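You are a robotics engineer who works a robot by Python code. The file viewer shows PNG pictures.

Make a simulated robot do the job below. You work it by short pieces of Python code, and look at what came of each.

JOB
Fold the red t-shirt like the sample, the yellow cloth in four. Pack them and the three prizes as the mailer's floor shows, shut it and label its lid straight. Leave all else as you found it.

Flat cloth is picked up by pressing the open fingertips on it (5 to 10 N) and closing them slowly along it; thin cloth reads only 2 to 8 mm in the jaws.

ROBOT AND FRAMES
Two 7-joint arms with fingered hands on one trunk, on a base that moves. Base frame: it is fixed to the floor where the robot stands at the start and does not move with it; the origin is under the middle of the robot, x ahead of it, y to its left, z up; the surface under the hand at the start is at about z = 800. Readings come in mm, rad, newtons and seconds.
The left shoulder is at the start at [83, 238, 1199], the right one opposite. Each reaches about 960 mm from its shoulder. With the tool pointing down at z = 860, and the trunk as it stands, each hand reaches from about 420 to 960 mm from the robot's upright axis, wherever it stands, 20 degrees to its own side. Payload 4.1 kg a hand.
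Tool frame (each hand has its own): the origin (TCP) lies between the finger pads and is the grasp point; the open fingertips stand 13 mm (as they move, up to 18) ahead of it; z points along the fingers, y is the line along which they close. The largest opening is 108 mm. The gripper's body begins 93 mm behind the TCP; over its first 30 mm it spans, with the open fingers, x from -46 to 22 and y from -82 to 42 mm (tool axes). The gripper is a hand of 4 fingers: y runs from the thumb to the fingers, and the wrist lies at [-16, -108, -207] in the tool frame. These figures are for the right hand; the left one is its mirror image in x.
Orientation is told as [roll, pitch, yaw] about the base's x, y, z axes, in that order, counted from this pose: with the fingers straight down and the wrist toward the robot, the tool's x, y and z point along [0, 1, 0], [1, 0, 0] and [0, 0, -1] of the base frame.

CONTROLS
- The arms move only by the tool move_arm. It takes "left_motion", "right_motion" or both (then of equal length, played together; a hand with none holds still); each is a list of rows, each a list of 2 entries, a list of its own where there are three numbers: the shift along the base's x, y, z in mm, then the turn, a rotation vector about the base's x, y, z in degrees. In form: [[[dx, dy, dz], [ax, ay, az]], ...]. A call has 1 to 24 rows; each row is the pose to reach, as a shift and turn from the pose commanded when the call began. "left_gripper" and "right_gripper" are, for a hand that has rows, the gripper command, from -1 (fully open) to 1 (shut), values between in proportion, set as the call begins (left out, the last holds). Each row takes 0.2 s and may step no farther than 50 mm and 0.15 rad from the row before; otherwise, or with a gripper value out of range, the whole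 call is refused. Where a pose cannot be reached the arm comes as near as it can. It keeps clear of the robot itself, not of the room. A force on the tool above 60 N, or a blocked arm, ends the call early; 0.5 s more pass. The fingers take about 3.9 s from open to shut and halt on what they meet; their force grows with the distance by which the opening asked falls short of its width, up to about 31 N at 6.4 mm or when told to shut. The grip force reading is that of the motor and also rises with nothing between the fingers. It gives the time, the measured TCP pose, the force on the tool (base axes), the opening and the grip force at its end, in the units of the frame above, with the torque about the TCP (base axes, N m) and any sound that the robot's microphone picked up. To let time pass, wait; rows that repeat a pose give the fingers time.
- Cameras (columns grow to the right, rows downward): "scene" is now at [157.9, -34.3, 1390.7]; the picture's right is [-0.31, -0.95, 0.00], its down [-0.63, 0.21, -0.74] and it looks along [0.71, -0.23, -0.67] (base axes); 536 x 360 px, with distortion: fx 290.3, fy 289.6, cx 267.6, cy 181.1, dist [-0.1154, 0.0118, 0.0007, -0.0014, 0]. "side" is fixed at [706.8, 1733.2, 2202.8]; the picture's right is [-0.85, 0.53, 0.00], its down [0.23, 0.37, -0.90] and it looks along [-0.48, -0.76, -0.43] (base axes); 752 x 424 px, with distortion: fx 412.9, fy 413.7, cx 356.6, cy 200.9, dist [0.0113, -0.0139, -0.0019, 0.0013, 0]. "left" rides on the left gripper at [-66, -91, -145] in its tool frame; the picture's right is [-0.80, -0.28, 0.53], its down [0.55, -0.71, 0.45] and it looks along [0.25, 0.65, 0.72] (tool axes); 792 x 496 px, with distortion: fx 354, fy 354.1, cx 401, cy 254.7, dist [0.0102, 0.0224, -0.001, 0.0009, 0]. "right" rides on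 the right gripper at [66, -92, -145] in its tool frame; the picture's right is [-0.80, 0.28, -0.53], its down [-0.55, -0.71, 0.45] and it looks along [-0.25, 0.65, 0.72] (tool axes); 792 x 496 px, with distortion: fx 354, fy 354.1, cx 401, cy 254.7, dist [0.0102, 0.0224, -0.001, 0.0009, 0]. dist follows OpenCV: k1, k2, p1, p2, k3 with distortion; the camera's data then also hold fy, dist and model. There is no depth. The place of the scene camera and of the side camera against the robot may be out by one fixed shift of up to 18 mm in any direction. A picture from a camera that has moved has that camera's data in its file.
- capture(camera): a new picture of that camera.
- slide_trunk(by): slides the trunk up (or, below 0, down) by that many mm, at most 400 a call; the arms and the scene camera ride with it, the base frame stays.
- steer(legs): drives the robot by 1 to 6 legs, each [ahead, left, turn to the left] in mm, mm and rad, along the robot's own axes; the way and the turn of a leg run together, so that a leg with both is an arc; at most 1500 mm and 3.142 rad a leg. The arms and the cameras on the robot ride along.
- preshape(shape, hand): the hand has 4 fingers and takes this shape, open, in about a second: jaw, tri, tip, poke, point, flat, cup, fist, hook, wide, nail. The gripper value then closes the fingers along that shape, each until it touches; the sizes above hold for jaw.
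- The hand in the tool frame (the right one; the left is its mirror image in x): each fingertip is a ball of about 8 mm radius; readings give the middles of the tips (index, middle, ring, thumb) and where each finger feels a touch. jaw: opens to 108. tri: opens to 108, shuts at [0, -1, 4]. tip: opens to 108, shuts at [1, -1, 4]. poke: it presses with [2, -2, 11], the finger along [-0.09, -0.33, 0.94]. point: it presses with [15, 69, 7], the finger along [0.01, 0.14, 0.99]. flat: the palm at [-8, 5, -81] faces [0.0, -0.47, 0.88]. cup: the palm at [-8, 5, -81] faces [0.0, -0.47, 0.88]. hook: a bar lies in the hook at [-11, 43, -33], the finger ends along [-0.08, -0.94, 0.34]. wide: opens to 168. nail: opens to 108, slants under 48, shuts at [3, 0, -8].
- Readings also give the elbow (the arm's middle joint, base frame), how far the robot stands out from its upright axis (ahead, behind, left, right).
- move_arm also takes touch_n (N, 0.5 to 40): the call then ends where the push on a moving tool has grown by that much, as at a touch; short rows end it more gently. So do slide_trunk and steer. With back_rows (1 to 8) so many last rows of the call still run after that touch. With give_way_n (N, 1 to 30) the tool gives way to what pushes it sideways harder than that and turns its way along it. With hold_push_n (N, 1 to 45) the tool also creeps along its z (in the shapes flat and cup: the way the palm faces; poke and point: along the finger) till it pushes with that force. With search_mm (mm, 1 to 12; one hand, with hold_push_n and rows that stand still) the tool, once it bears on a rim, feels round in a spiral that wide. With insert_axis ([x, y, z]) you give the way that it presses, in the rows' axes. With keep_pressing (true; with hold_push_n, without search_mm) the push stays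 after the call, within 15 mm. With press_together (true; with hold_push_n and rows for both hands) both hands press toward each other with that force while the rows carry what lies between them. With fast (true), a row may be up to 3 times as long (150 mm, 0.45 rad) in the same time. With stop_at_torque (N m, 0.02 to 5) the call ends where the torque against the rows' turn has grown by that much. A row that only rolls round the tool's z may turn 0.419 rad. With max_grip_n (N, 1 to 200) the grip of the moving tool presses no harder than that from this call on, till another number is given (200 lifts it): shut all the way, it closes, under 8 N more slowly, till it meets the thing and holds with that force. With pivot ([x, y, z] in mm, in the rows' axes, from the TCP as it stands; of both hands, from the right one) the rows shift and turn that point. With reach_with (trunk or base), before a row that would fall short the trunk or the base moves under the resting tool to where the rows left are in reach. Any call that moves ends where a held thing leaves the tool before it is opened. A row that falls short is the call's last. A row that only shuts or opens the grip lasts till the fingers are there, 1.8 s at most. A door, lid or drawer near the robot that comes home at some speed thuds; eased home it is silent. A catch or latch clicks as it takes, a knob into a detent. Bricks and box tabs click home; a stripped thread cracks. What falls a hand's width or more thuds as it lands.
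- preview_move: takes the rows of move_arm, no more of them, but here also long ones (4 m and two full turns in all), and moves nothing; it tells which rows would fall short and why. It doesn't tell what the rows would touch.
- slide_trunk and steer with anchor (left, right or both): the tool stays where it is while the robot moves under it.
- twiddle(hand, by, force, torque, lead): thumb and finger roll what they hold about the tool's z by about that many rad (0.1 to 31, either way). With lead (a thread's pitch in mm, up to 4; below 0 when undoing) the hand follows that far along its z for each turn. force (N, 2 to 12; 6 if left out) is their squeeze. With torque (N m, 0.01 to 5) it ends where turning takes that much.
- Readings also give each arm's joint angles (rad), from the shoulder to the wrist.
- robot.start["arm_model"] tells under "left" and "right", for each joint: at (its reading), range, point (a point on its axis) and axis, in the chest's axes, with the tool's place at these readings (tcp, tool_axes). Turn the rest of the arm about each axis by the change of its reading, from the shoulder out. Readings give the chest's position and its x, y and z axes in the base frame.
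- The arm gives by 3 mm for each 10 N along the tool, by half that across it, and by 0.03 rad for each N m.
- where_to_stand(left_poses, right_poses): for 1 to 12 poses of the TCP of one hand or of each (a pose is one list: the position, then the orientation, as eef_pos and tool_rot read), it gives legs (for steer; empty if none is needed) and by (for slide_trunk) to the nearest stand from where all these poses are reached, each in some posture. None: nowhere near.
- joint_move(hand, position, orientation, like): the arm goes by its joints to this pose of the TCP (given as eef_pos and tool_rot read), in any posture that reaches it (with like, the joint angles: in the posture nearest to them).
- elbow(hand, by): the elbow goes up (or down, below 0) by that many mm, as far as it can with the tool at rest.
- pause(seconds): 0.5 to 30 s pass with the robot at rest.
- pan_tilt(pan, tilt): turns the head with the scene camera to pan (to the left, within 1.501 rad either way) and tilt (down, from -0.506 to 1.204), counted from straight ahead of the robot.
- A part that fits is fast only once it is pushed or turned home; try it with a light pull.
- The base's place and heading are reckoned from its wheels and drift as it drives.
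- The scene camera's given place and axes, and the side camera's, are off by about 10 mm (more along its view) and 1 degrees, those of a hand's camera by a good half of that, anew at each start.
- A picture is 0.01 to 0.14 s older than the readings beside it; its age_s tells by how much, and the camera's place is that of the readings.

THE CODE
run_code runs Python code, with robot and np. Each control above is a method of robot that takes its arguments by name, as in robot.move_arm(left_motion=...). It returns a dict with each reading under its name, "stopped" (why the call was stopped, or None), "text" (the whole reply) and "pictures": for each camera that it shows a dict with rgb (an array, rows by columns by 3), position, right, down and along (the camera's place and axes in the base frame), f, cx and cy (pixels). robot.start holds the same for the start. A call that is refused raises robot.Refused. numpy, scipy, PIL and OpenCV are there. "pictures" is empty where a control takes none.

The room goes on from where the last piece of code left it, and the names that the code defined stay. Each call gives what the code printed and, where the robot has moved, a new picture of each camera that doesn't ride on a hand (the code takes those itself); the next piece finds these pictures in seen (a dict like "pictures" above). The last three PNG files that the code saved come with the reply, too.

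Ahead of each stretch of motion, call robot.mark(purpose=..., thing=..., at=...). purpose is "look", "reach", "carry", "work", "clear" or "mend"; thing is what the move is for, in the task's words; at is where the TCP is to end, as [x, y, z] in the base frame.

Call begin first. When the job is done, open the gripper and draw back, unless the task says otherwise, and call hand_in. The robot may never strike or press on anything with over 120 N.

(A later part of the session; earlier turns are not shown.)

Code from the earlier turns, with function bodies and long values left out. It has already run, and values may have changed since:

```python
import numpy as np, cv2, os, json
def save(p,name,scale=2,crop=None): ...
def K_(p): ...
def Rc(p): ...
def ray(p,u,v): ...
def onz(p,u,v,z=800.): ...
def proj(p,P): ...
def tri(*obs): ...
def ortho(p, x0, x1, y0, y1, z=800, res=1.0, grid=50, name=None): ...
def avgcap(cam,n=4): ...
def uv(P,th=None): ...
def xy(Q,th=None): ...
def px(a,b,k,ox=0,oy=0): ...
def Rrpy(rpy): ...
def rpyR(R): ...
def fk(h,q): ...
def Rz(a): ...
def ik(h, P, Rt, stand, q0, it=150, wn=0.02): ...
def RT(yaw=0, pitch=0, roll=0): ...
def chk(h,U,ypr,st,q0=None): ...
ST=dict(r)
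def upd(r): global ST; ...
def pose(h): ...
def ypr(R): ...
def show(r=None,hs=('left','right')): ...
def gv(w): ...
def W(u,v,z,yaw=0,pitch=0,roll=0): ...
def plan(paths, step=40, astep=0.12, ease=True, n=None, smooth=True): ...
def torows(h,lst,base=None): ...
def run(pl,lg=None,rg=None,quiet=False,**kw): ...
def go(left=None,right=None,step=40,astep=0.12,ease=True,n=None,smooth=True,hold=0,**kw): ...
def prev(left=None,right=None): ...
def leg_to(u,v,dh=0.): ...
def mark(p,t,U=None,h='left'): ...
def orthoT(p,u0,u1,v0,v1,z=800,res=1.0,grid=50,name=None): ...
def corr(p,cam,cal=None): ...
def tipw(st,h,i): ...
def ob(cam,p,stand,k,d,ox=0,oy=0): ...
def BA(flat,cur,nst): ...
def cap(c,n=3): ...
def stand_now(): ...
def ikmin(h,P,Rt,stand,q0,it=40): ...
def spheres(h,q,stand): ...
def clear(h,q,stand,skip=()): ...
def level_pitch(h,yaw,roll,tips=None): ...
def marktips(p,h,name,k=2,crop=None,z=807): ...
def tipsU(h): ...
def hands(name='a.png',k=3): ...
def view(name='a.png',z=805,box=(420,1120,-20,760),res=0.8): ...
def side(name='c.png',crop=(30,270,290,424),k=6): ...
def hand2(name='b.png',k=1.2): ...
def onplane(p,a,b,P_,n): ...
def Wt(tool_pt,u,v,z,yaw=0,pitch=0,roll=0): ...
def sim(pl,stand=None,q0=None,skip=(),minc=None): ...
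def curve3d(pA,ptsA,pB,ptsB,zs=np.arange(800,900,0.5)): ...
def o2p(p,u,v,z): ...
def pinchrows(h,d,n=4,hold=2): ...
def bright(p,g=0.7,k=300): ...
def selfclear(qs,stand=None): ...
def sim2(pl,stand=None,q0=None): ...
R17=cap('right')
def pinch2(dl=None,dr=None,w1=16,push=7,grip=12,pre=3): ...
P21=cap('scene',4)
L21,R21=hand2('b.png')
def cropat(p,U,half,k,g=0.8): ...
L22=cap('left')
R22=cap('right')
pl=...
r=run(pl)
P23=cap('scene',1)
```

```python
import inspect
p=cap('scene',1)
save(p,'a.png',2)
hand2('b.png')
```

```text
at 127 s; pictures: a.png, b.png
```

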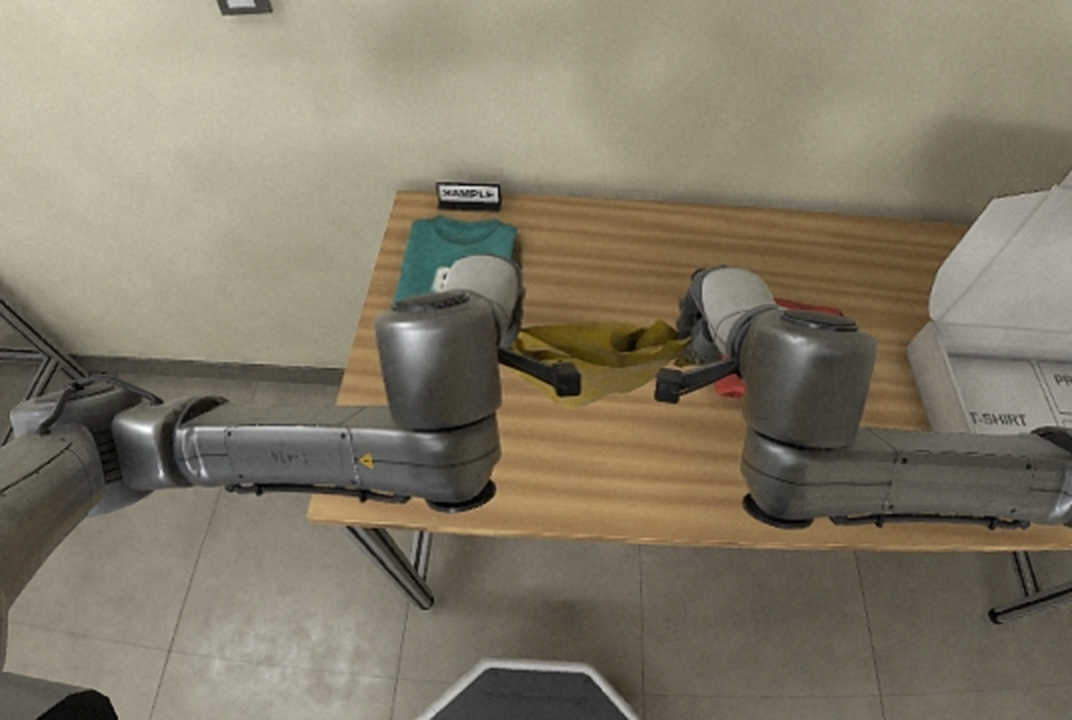

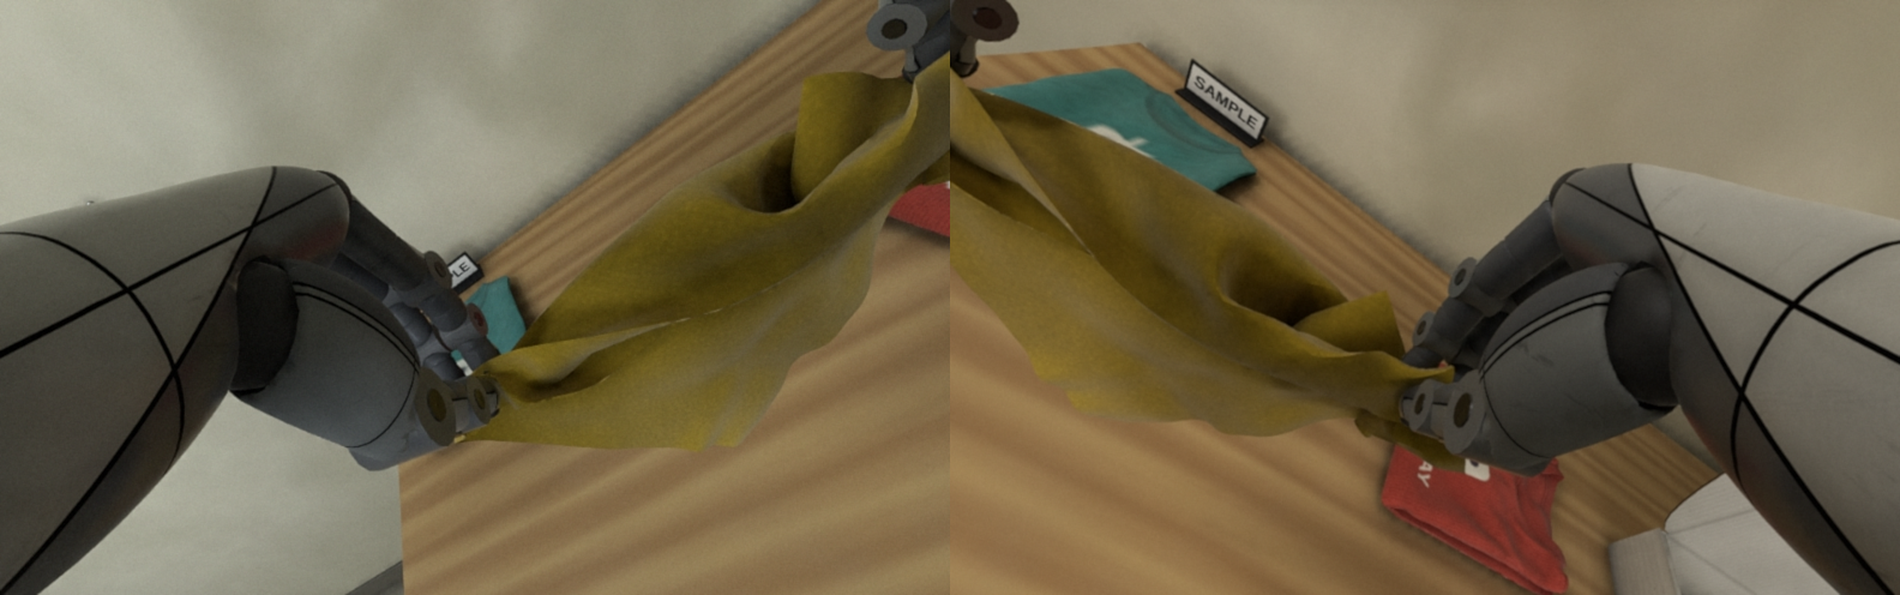

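```python
ps=cap('side',3)
c=proj(ps,xy([590,543,1000]))[0]; print(c)
save(bright(ps,0.8,290),'c.png',9,(int(c[0]-70),int(c[1]-55),int(c[0]+70),min(424,int(c[1]+55))))
pr=cap('right',2); pl_=cap('left',2)
save(bright(pr,0.7,290),'a.png',2.6,(0,40,520,440))
save(bright(pl_,0.7,290),'b.png',2.6,(340,0,792,420))
print(ST['time'] if 'time' in ST else ST.keys())
```

```text
[227.7 377.4]
dict_keys(['stopped', 'text', 't', 'left_eef_pos', 'left_tool_rot', 'left_contact_force', 'left_torque', 'left_gripper_width', 'left_grasp_force', 'left_shape', 'left_fingertips', 'left_joint angles', 'left_elbow', 'right_eef_pos', 'right_tool_rot', 'right_contact_force', 'right_torque', 'right_gripper_width', 'right_grasp_force', 'right_shape', 'right_fingertips', 'right_joint angles', 'right_elbow', "left joints allow a turn about the tool's z of", "right joints allow a turn about the tool's z of", 'trunk travel left (down, up)', 'robot x, y, heading', 'stands out', 'chest position', 'chest axes', 'head pan, tilt', 'pictures'])
at 127 s; pictures: c.png, a.png, b.png
```

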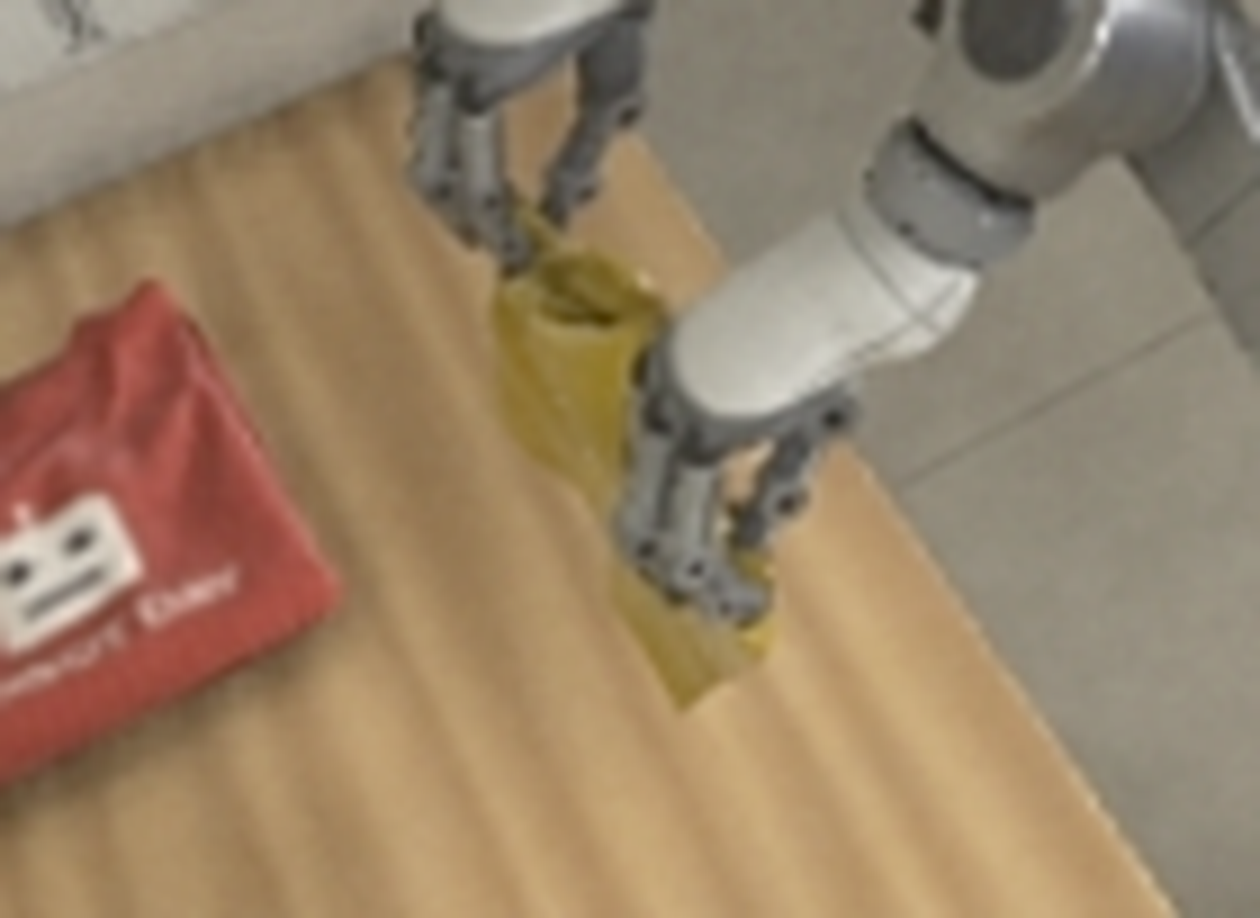

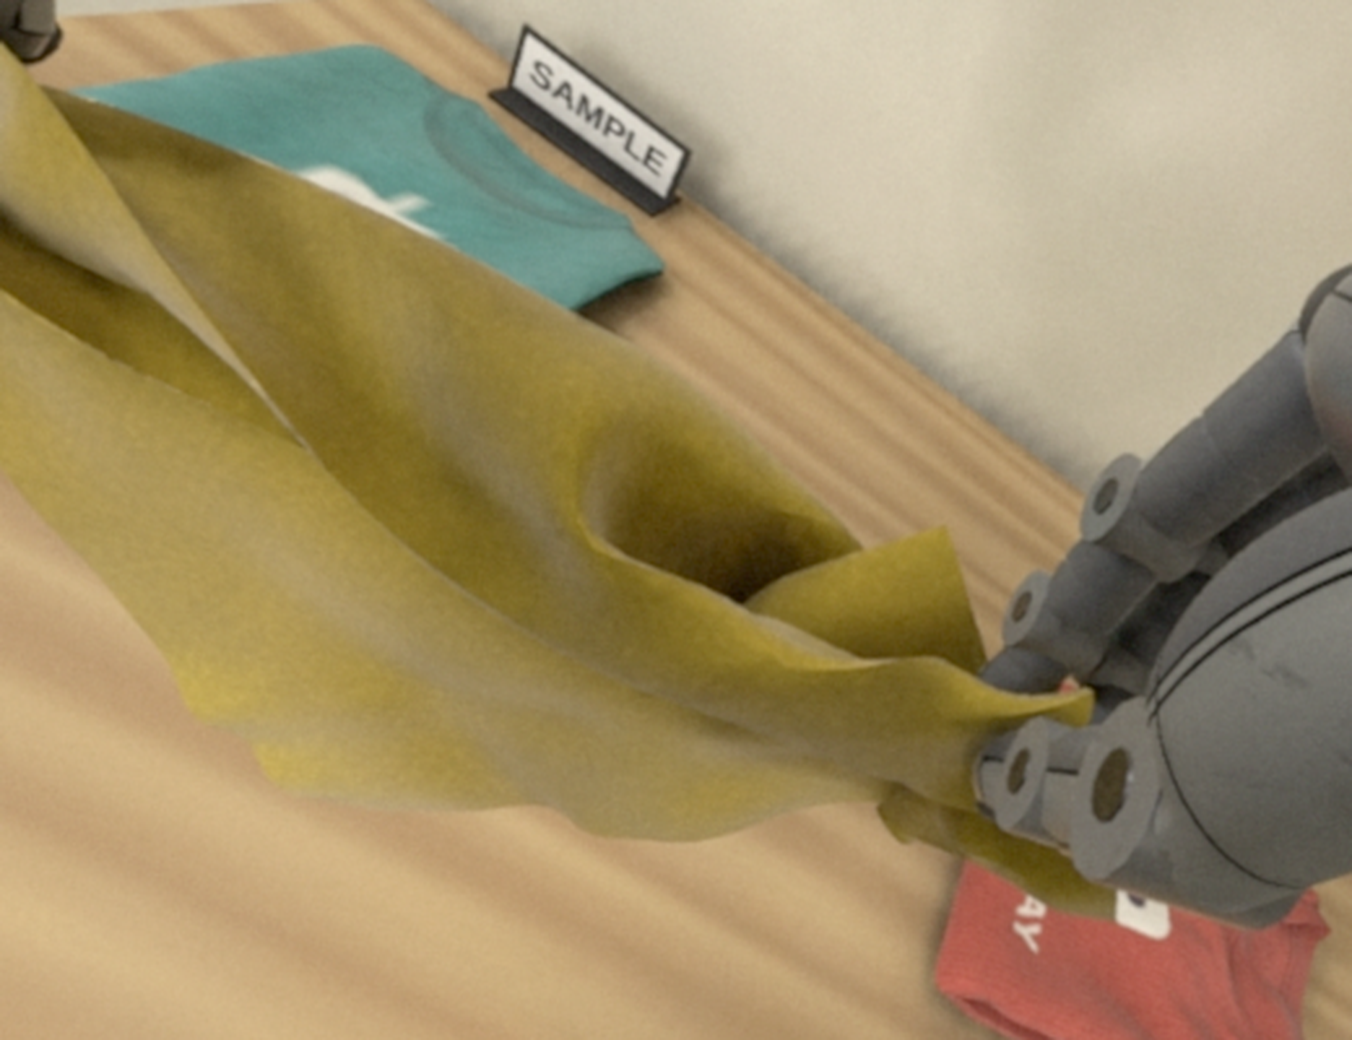

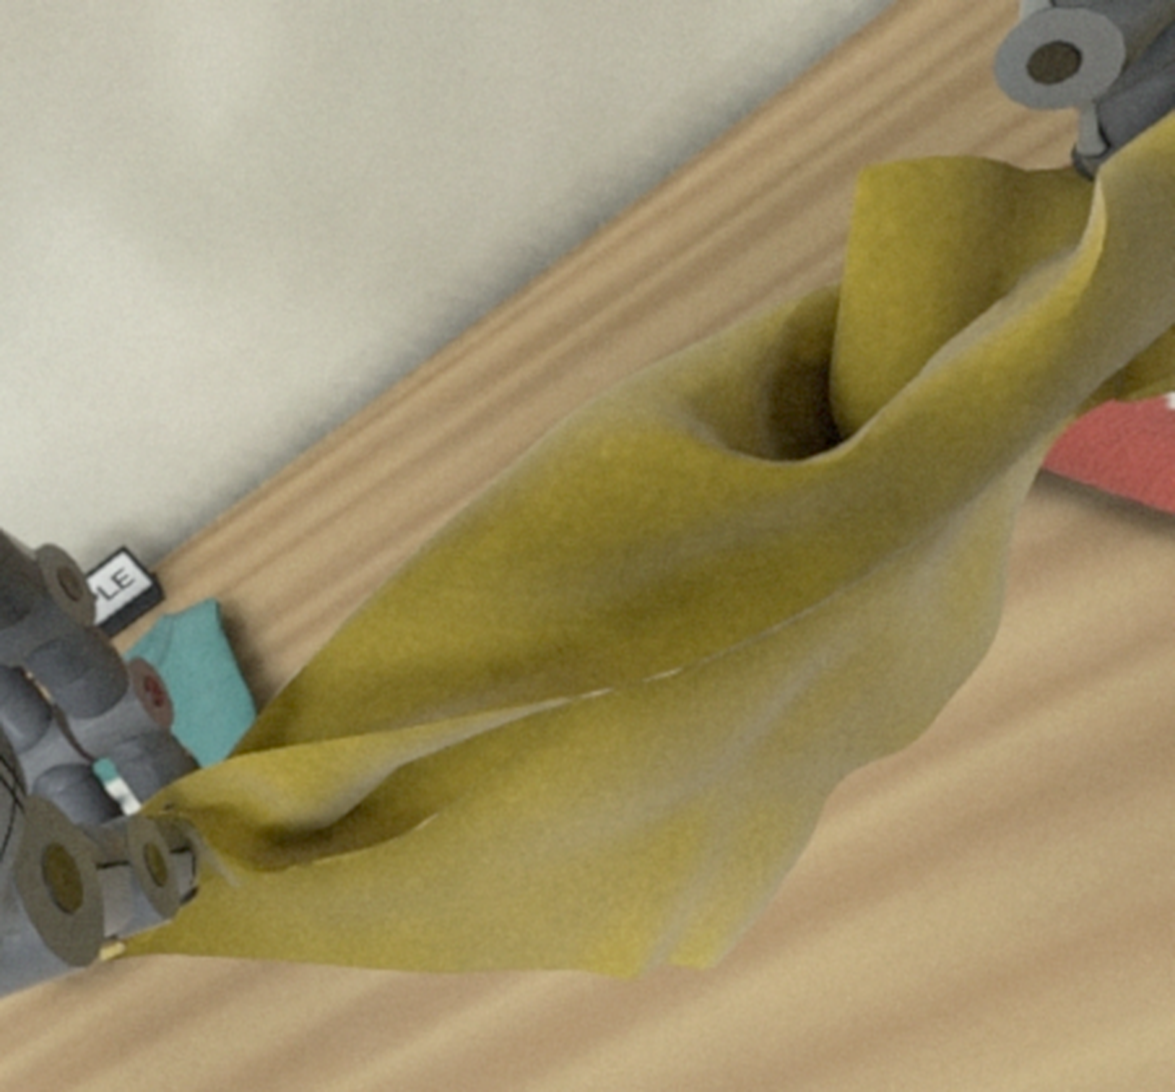

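```python
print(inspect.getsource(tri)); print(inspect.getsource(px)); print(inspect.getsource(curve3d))
def L_(x,y): return (340+x/2.6,y/2.6)
def R_(x,y): return (x/2.6,40+y/2.6)
for nm,a,b in (('corner',L_(862,170),R_(946,528)),('low1',L_(712,965),R_(272,782)),('low2',L_(638,975),R_(197,718)),('bump',L_(1000,620),R_(680,840)),('notch',L_(840,775),R_(545,805))):
    try:
        t=tri([(pl_,a),(pr,b)])
    except Exception as e:
        t=tri(pl_,a,pr,b)
    print(nm,t, uv(t[0]) if isinstance(t,tuple) else uv(t))
print(tipsU('left'),tipsU('right'))
```

```text
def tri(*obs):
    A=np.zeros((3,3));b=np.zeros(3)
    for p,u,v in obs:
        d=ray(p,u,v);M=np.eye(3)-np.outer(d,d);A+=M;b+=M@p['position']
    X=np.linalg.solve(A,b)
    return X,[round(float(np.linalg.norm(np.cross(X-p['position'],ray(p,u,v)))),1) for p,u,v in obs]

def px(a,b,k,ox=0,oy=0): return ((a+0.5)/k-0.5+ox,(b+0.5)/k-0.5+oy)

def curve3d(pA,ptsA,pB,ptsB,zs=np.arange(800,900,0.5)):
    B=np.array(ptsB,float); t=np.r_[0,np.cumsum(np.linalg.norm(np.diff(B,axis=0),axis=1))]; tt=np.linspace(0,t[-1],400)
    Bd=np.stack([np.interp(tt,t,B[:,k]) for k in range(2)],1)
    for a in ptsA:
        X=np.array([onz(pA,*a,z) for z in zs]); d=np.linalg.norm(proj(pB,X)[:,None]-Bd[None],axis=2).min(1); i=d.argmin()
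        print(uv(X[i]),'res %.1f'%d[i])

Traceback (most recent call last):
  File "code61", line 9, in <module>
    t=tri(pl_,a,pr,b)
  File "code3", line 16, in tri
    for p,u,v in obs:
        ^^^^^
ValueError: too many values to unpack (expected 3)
at 127 s; pictures: none, as the robot has not moved
```

```python
for nm,a,b in (('corner',L_(862,170),R_(946,528)),('low1',L_(712,965),R_(272,782)),('low2',L_(638,975),R_(197,718)),('bump',L_(1000,620),R_(680,840)),('notch',L_(840,775),R_(545,805)),('tube',L_(850,445),R_(748,602)),('under',L_(1085,410),R_(880,800))):
    t=tri((pl_,*a),(pr,*b)); print(nm,uv(t[0]).round(),t[1])
print(tipsU('left'),tipsU('right'))
print(uv(pl_['position']),uv(pr['position']))
p=cap('scene',3)
save(bright(p,0.8,290),'c.png',9,(245,140,365,220))
```

```text
corner [ 608.  481. 1077.] [0.2, 0.2]
low1 [579. 565. 925.] [0.5, 0.5]
low2 [578. 581. 941.] [0.3, 0.3]
bump [585. 484. 982.] [1.5, 1.5]
notch [599. 514. 937.] [0.1, 0.1]
tube [ 591.  502. 1047.] [2.4, 2.4]
under [ 606.  450. 1000.] [0.2, 0.2]
[[600.3, 636.0, 1059.3], [600.8, 653.6, 1059.4], [596.0, 671.5, 1061.2], [584.0, 642.4, 1059.7]] [[597.5, 451.4, 1059.5], [595.9, 433.4, 1058.8], [592.3, 417.1, 1060.0], [583.7, 444.5, 1058.9]]
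[ 464.4  580.4 1181.1] [ 473.   500.5 1181.8]
at 127 s; pictures: c.png
```

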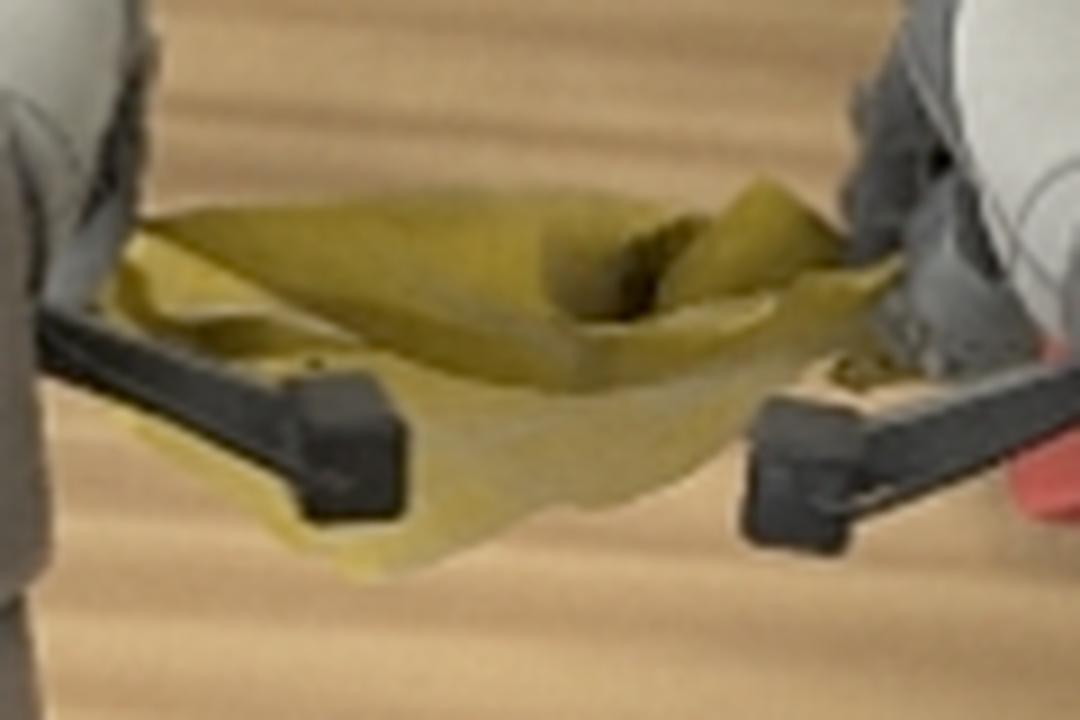

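```python
pr=cap('right',4); pl_=cap('left',4)
save(bright(pr,0.55,290),'a.png',7,(300,220,490,400))
a=bright(pl_,0.55,290)
save(np.hstack([a[0:200,620:792],a[250:450,330:502]]),'b.png',5.5)
print([proj(pl_,tipw(ST,'right',i))[0] for i in range(4)],[proj(pr,tipw(ST,'right',i))[0] for i in range(4)])
print(ST['right_fingertips'],ST['left_fingertips'])
```

```text
[array([778.8,  53. ]), array([844.6,  15.4]), array([929.4, -33. ]), array([847.7,  41.7])] [array([386.8, 309.4]), array([413.5, 331. ]), array([438.7, 351.8]), array([391.1, 337.7])]
[[7.7, 7.8, 3.5], [-10.2, 5.4, 3.7], [-26.4, 1.5, 1.7], [1.4, -6.0, 1.2]] [[-8.0, 10.2, 4.2], [9.6, 10.1, 4.1], [27.4, 5.2, 1.1], [-2.1, -5.9, 0.4]]
at 127 s; pictures: a.png, b.png
```

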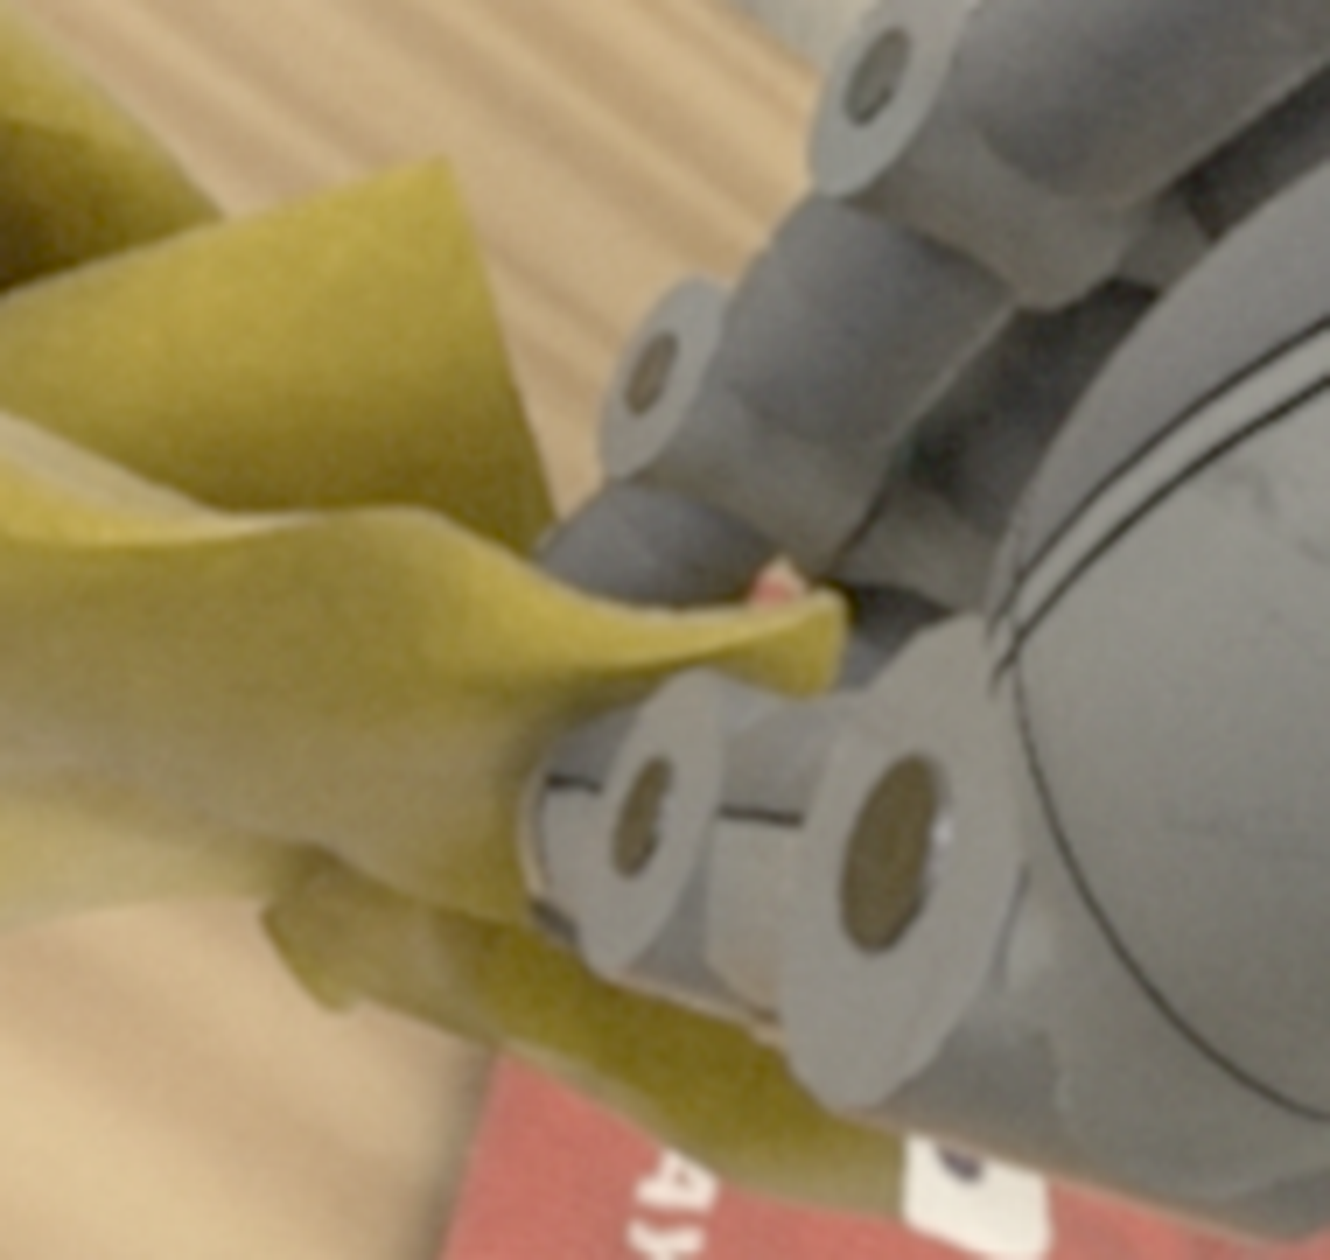

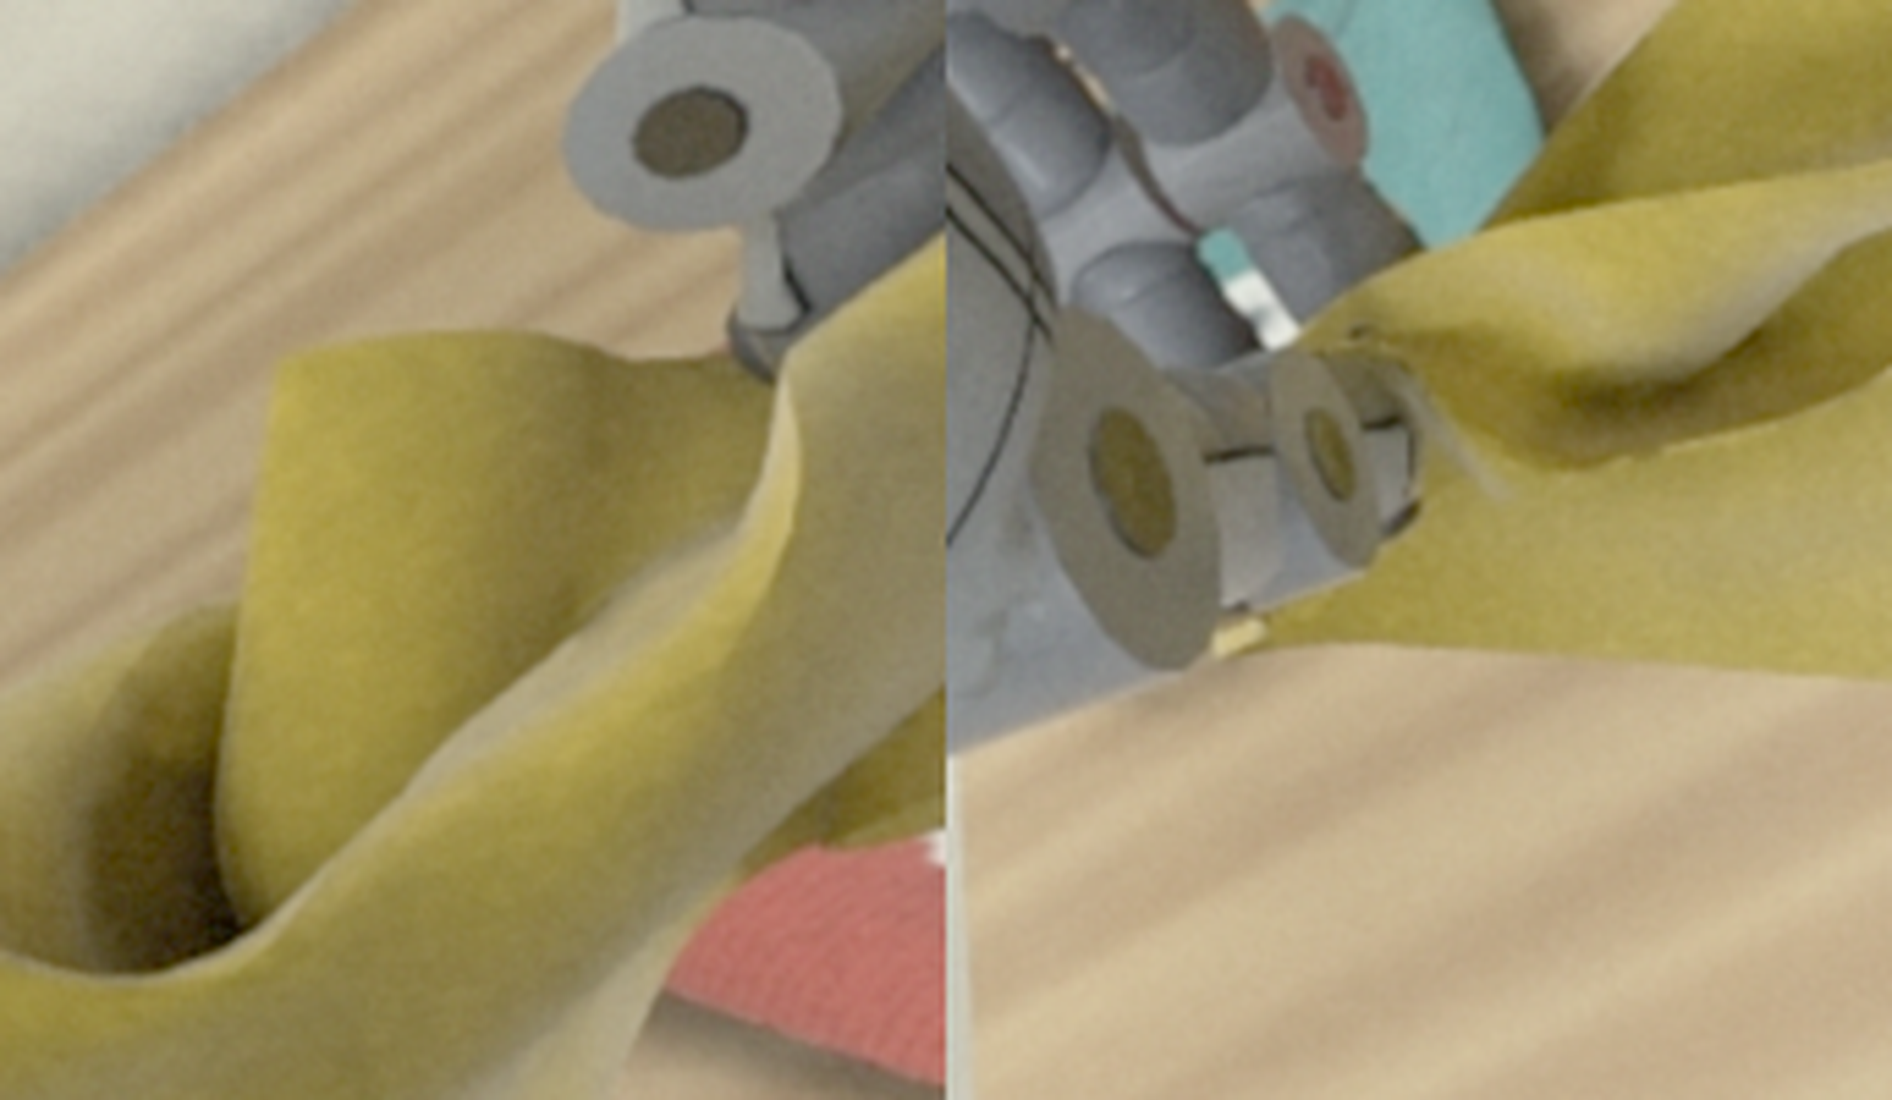

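```python
L=[(k,v) for k,v in list(globals().items()) if isinstance(v,dict) and 'rgb' in v and 'position' in v]
for k,v in L:
    a=v['rgb'].astype(int); y=((a[...,0]>a[...,2]*2.2)&(a[...,1]>a[...,2]*1.9)&(a[...,1]>0.75*a[...,0])&(a[...,0]>50)).sum()
    print(k,v['rgb'].shape,uv(v['position']).round(),y)
import os; print(sorted((os.path.getmtime(f),f) for f in os.listdir('.') if f.endswith('.png')))
```

```text
p (360, 536, 3) [ 234.  587. 1558.] 1722
P1 (360, 536, 3) [ 141.   67. 1400.] 1601
S1 (424, 752, 3) [ 876. 1654. 2203.] 1570
sc (360, 536, 3) [ 154.  -50. 1391.] 23
sd (424, 752, 3) [ 876. 1654. 2203.] 1599
L (496, 792, 3) [ 455.   48. 1061.] 2
R (496, 792, 3) [ 457. -305. 1062.] 1142
P2 (360, 536, 3) [ 307.  348. 1383.] 2507
L2 (496, 792, 3) [ 580.  409. 1110.] 151
R2 (496, 792, 3) [ 597.  204. 1104.] 0
P1c (360, 536, 3) [ 149.   66. 1393.] 1601
P2c (360, 536, 3) [ 312.  343. 1376.] 2507
L2c (496, 792, 3) [ 575.  406. 1109.] 151
R2c (496, 792, 3) [ 600.  199. 1100.] 0
L3 (496, 792, 3) [898. 388. 986.] 0
R3 (496, 792, 3) [846. 232. 965.] 0
L4 (496, 792, 3) [723. 371. 999.] 0
R4 (496, 792, 3) [743. 201. 944.] 1
P4 (360, 536, 3) [ 313.  343. 1375.] 1137
S4 (424, 752, 3) [ 876. 1656. 2204.] 1321
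L5 (496, 792, 3) [723. 371. 999.] 0
R5 (496, 792, 3) [743. 201. 944.] 1
P5 (360, 536, 3) [ 313.  343. 1375.] 1137
S5 (424, 752, 3) [ 876. 1656. 2204.] 1338
P0c (360, 536, 3) [ 156.  -57. 1383.] 23
S0c (424, 752, 3) [ 876. 1656. 2204.] 1599
L0c (496, 792, 3) [ 450.   45. 1060.] 2
R0c (496, 792, 3) [ 461. -310. 1059.] 1142
L6 (496, 792, 3) [ 833.  404. 1013.] 1
L7 (496, 792, 3) [876. 367. 977.] 1
P7 (360, 536, 3) [ 314.  343. 1375.] 2571
P8 (360, 536, 3) [ 314.  343. 1374.] 2464
P9 (360, 536, 3) [ 312.  343. 1376.] 2784
P10 (360, 536, 3) [ 312.  343. 1376.] 2775
P11 (360, 536, 3) [ 312.  343. 1376.] 2216
L11 (496, 792, 3) [ 560.  370. 1013.] 11
R11 (496, 792, 3) [675. 187. 956.] 1
S11 (424, 752, 3) [ 876. 1656. 2204.] 1360
P12 (360, 536, 3) [ 312.  343. 1376.] 2240
R12 (496, 792, 3) [ 676.  173. 1000.] 6
L12 (496, 792, 3) [ 559.  370. 1013.] 13
L13 (496, 792, 3) [412. 389. 977.] 8883
R13 (496, 792, 3) [508.  75. 974.] 0
P13 (360, 536, 3) [ 310.  342. 1445.] 2531
L14 (496, 792, 3) [427. 387. 975.] 8062
R14 (496, 792, 3) [530.  95. 971.] 0
P15 (360, 536, 3) [ 313.  343. 1446.] 175
P16 (360, 536, 3) [ 313.  343. 1446.] 1495
L16 (496, 792, 3) [ 755.  389. 1024.] 0
R16 (496, 792, 3) [ 681.  220. 1002.] 0
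S16 (424, 752, 3) [ 876. 1656. 2204.] 1369
L17 (496, 792, 3) [754. 620. 989.] 0
R17 (496, 792, 3) [628. 442. 989.] 18562
P18 (360, 536, 3) [ 314.  344. 1445.] 2547
P19 (360, 536, 3) [ 314.  341. 1444.] 563
P20 (360, 536, 3) [ 314.  341. 1444.] 2344
L20 (496, 792, 3) [ 750.  220. 1030.] 8
R20 (496, 792, 3) [ 604.   62. 1029.] 0
P21 (360, 536, 3) [ 234.  588. 1428.] 2780
L21 (496, 792, 3) [ 500.  808. 1067.] 41319
R21 (496, 792, 3) [ 510.  442. 1068.] 113
L22 (496, 792, 3) [ 401.  735. 1019.] 28521
R22 (496, 792, 3) [ 548.  527. 1019.] 24729
P23 (360, 536, 3) [ 234.  587. 1558.] 1714
ps (424, 752, 3) [ 876. 1656. 2204.] 2362
pr (496, 792, 3) [ 473.  501. 1182.] 57299
pl_ (496, 792, 3) [ 464.  580. 1181.] 50265
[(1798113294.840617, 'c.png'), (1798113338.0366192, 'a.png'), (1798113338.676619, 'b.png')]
at 127 s; pictures: none, as the robot has not moved
```

```python
save(np.hstack([bright(L21,0.7,290),bright(R17,0.7,290)]),'a.png',1.2)
save(np.hstack([bright(L22,0.7,290),bright(R22,0.7,290)]),'b.png',1.2)
orthoT(P21,450,850,480,900,808,0.4,50,'c.png')
```

```text
at 127 s; pictures: a.png, b.png, c.png
```

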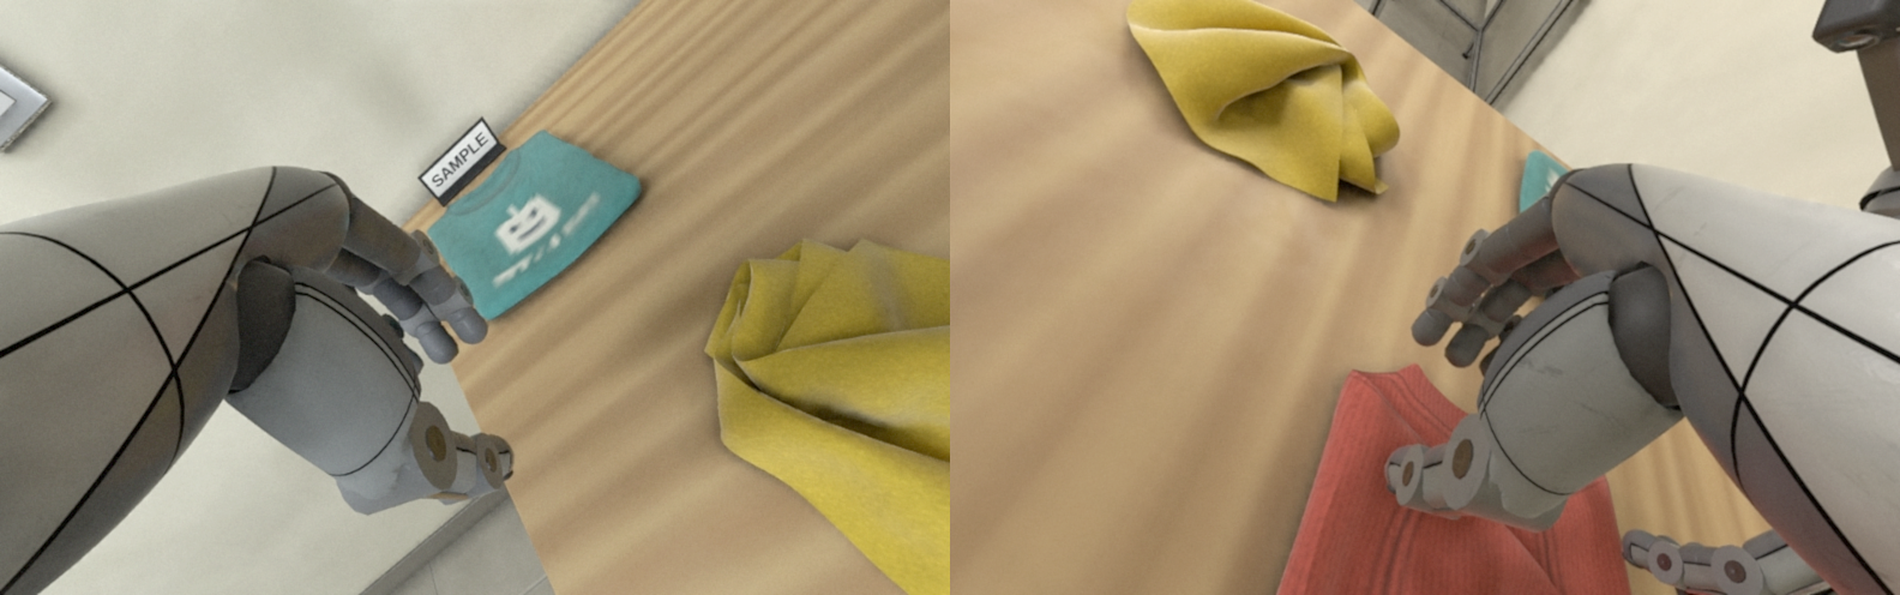

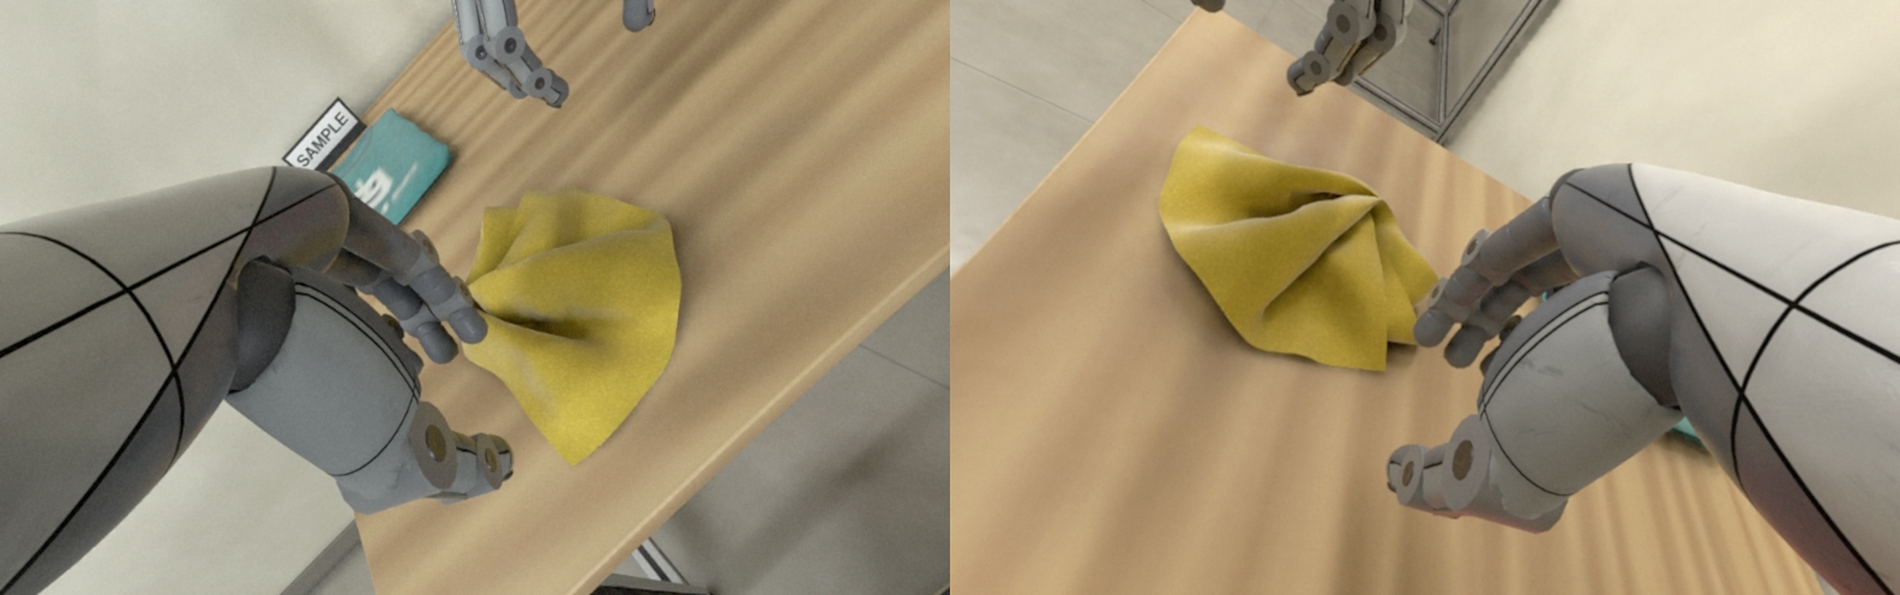

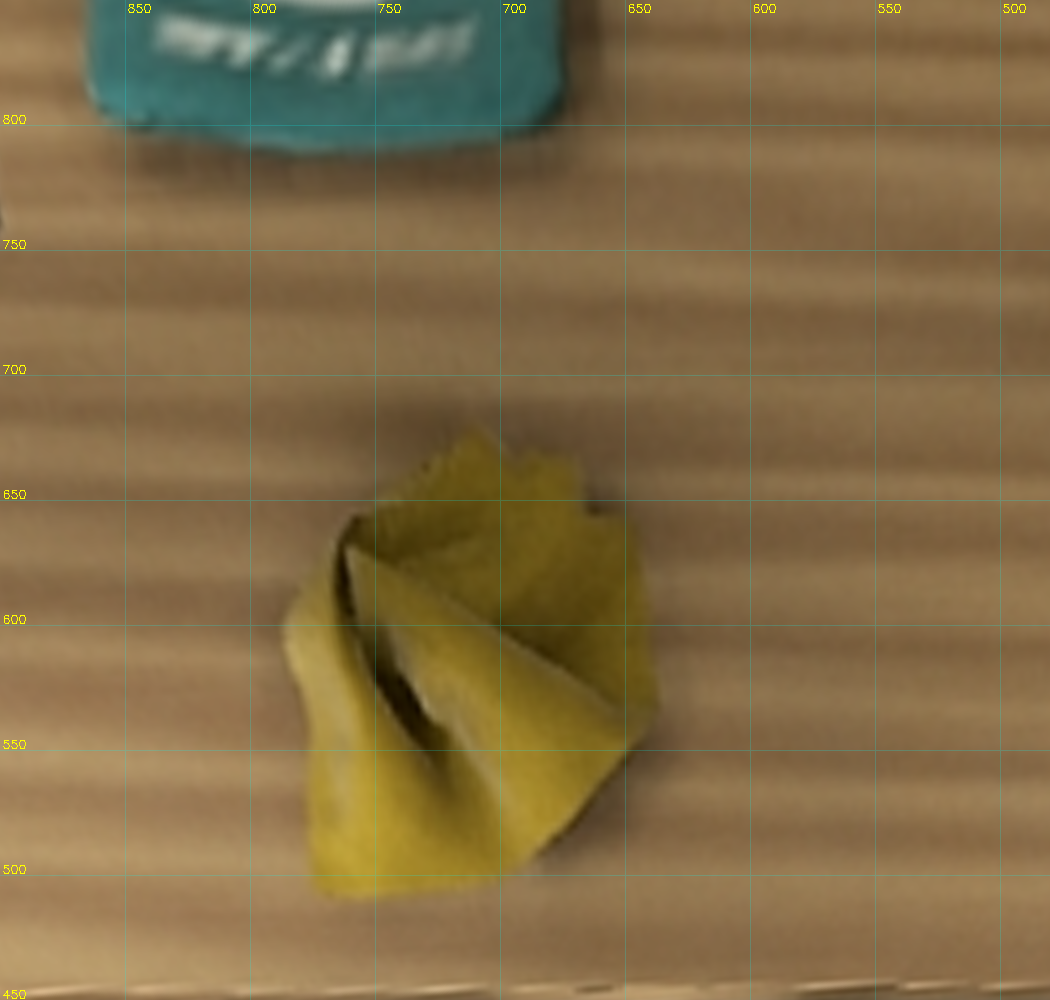

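```python
seq=[(660,1090,4),(700,1105,4),(640,1075,4),(590,1050,4),(650,1090,4),(700,1110,4),(640,1075,4),(590,1055,4),(600,1075,4),(600,1080,4),(600,1080,4)]
pl={'left':[W(u,644+d,z,-2,12,0) for u,z,d in seq],'right':[W(u,443-d,z,2,12,0) for u,z,d in seq]}
sim(pl,minc=20); sim2(pl)
mark('work','yellow cloth',[600,543,1080])
r=run(pl,fast=True)
p=cap('scene',1); a=cap('left',1); b=cap('right',1)
save(np.hstack([a['rgb'],b['rgb']]),'b.png',1.2)
save(bright(p,0.8,290),'c.png',6,(215,120,395,240))
```

```text
left rows 11 maxerr 0 q [0.66, 0.57, -1.2, 2.31, -0.03, -1.77, 1.39] elb [ 409.  984. 1144.] {}
right rows 11 maxerr 0 q [0.65, 0.91, -1.23, 2.43, 0.03, -1.58, 1.5] elb [ 383.   90. 1212.] {}
self (37, 'cam', 'cam', 0)
t 129.8 stopped: None | base [ 89. 588.] 0.006 chest z 1395.3
  left uvz [ 598.8  648.6 1080.2] ypr [-2.  12.1  0.2] F [ 2.4 -0.1  0.6] w 6.1 g 12.0 elb [ 409.  985. 1145.] q [0.66, 0.58, -1.2, 2.33, -0.04, -1.78, 1.4]
  right uvz [ 600.2  439.4 1079.8] ypr [ 1.8 11.9 -0.1] F [ 0.3 -0.8  0.5] w 0.8 g 12.1 elb [ 382.   92. 1209.] q [0.65, 0.9, -1.23, 2.44, 0.03, -1.6, 1.5]
    left joints allow a turn about the tool's z of : [5.76, -0.524]
    right joints allow a turn about the tool's z of : [0.524, -1.571]
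at 130 s; pictures: scene, side, b.png, c.png
```

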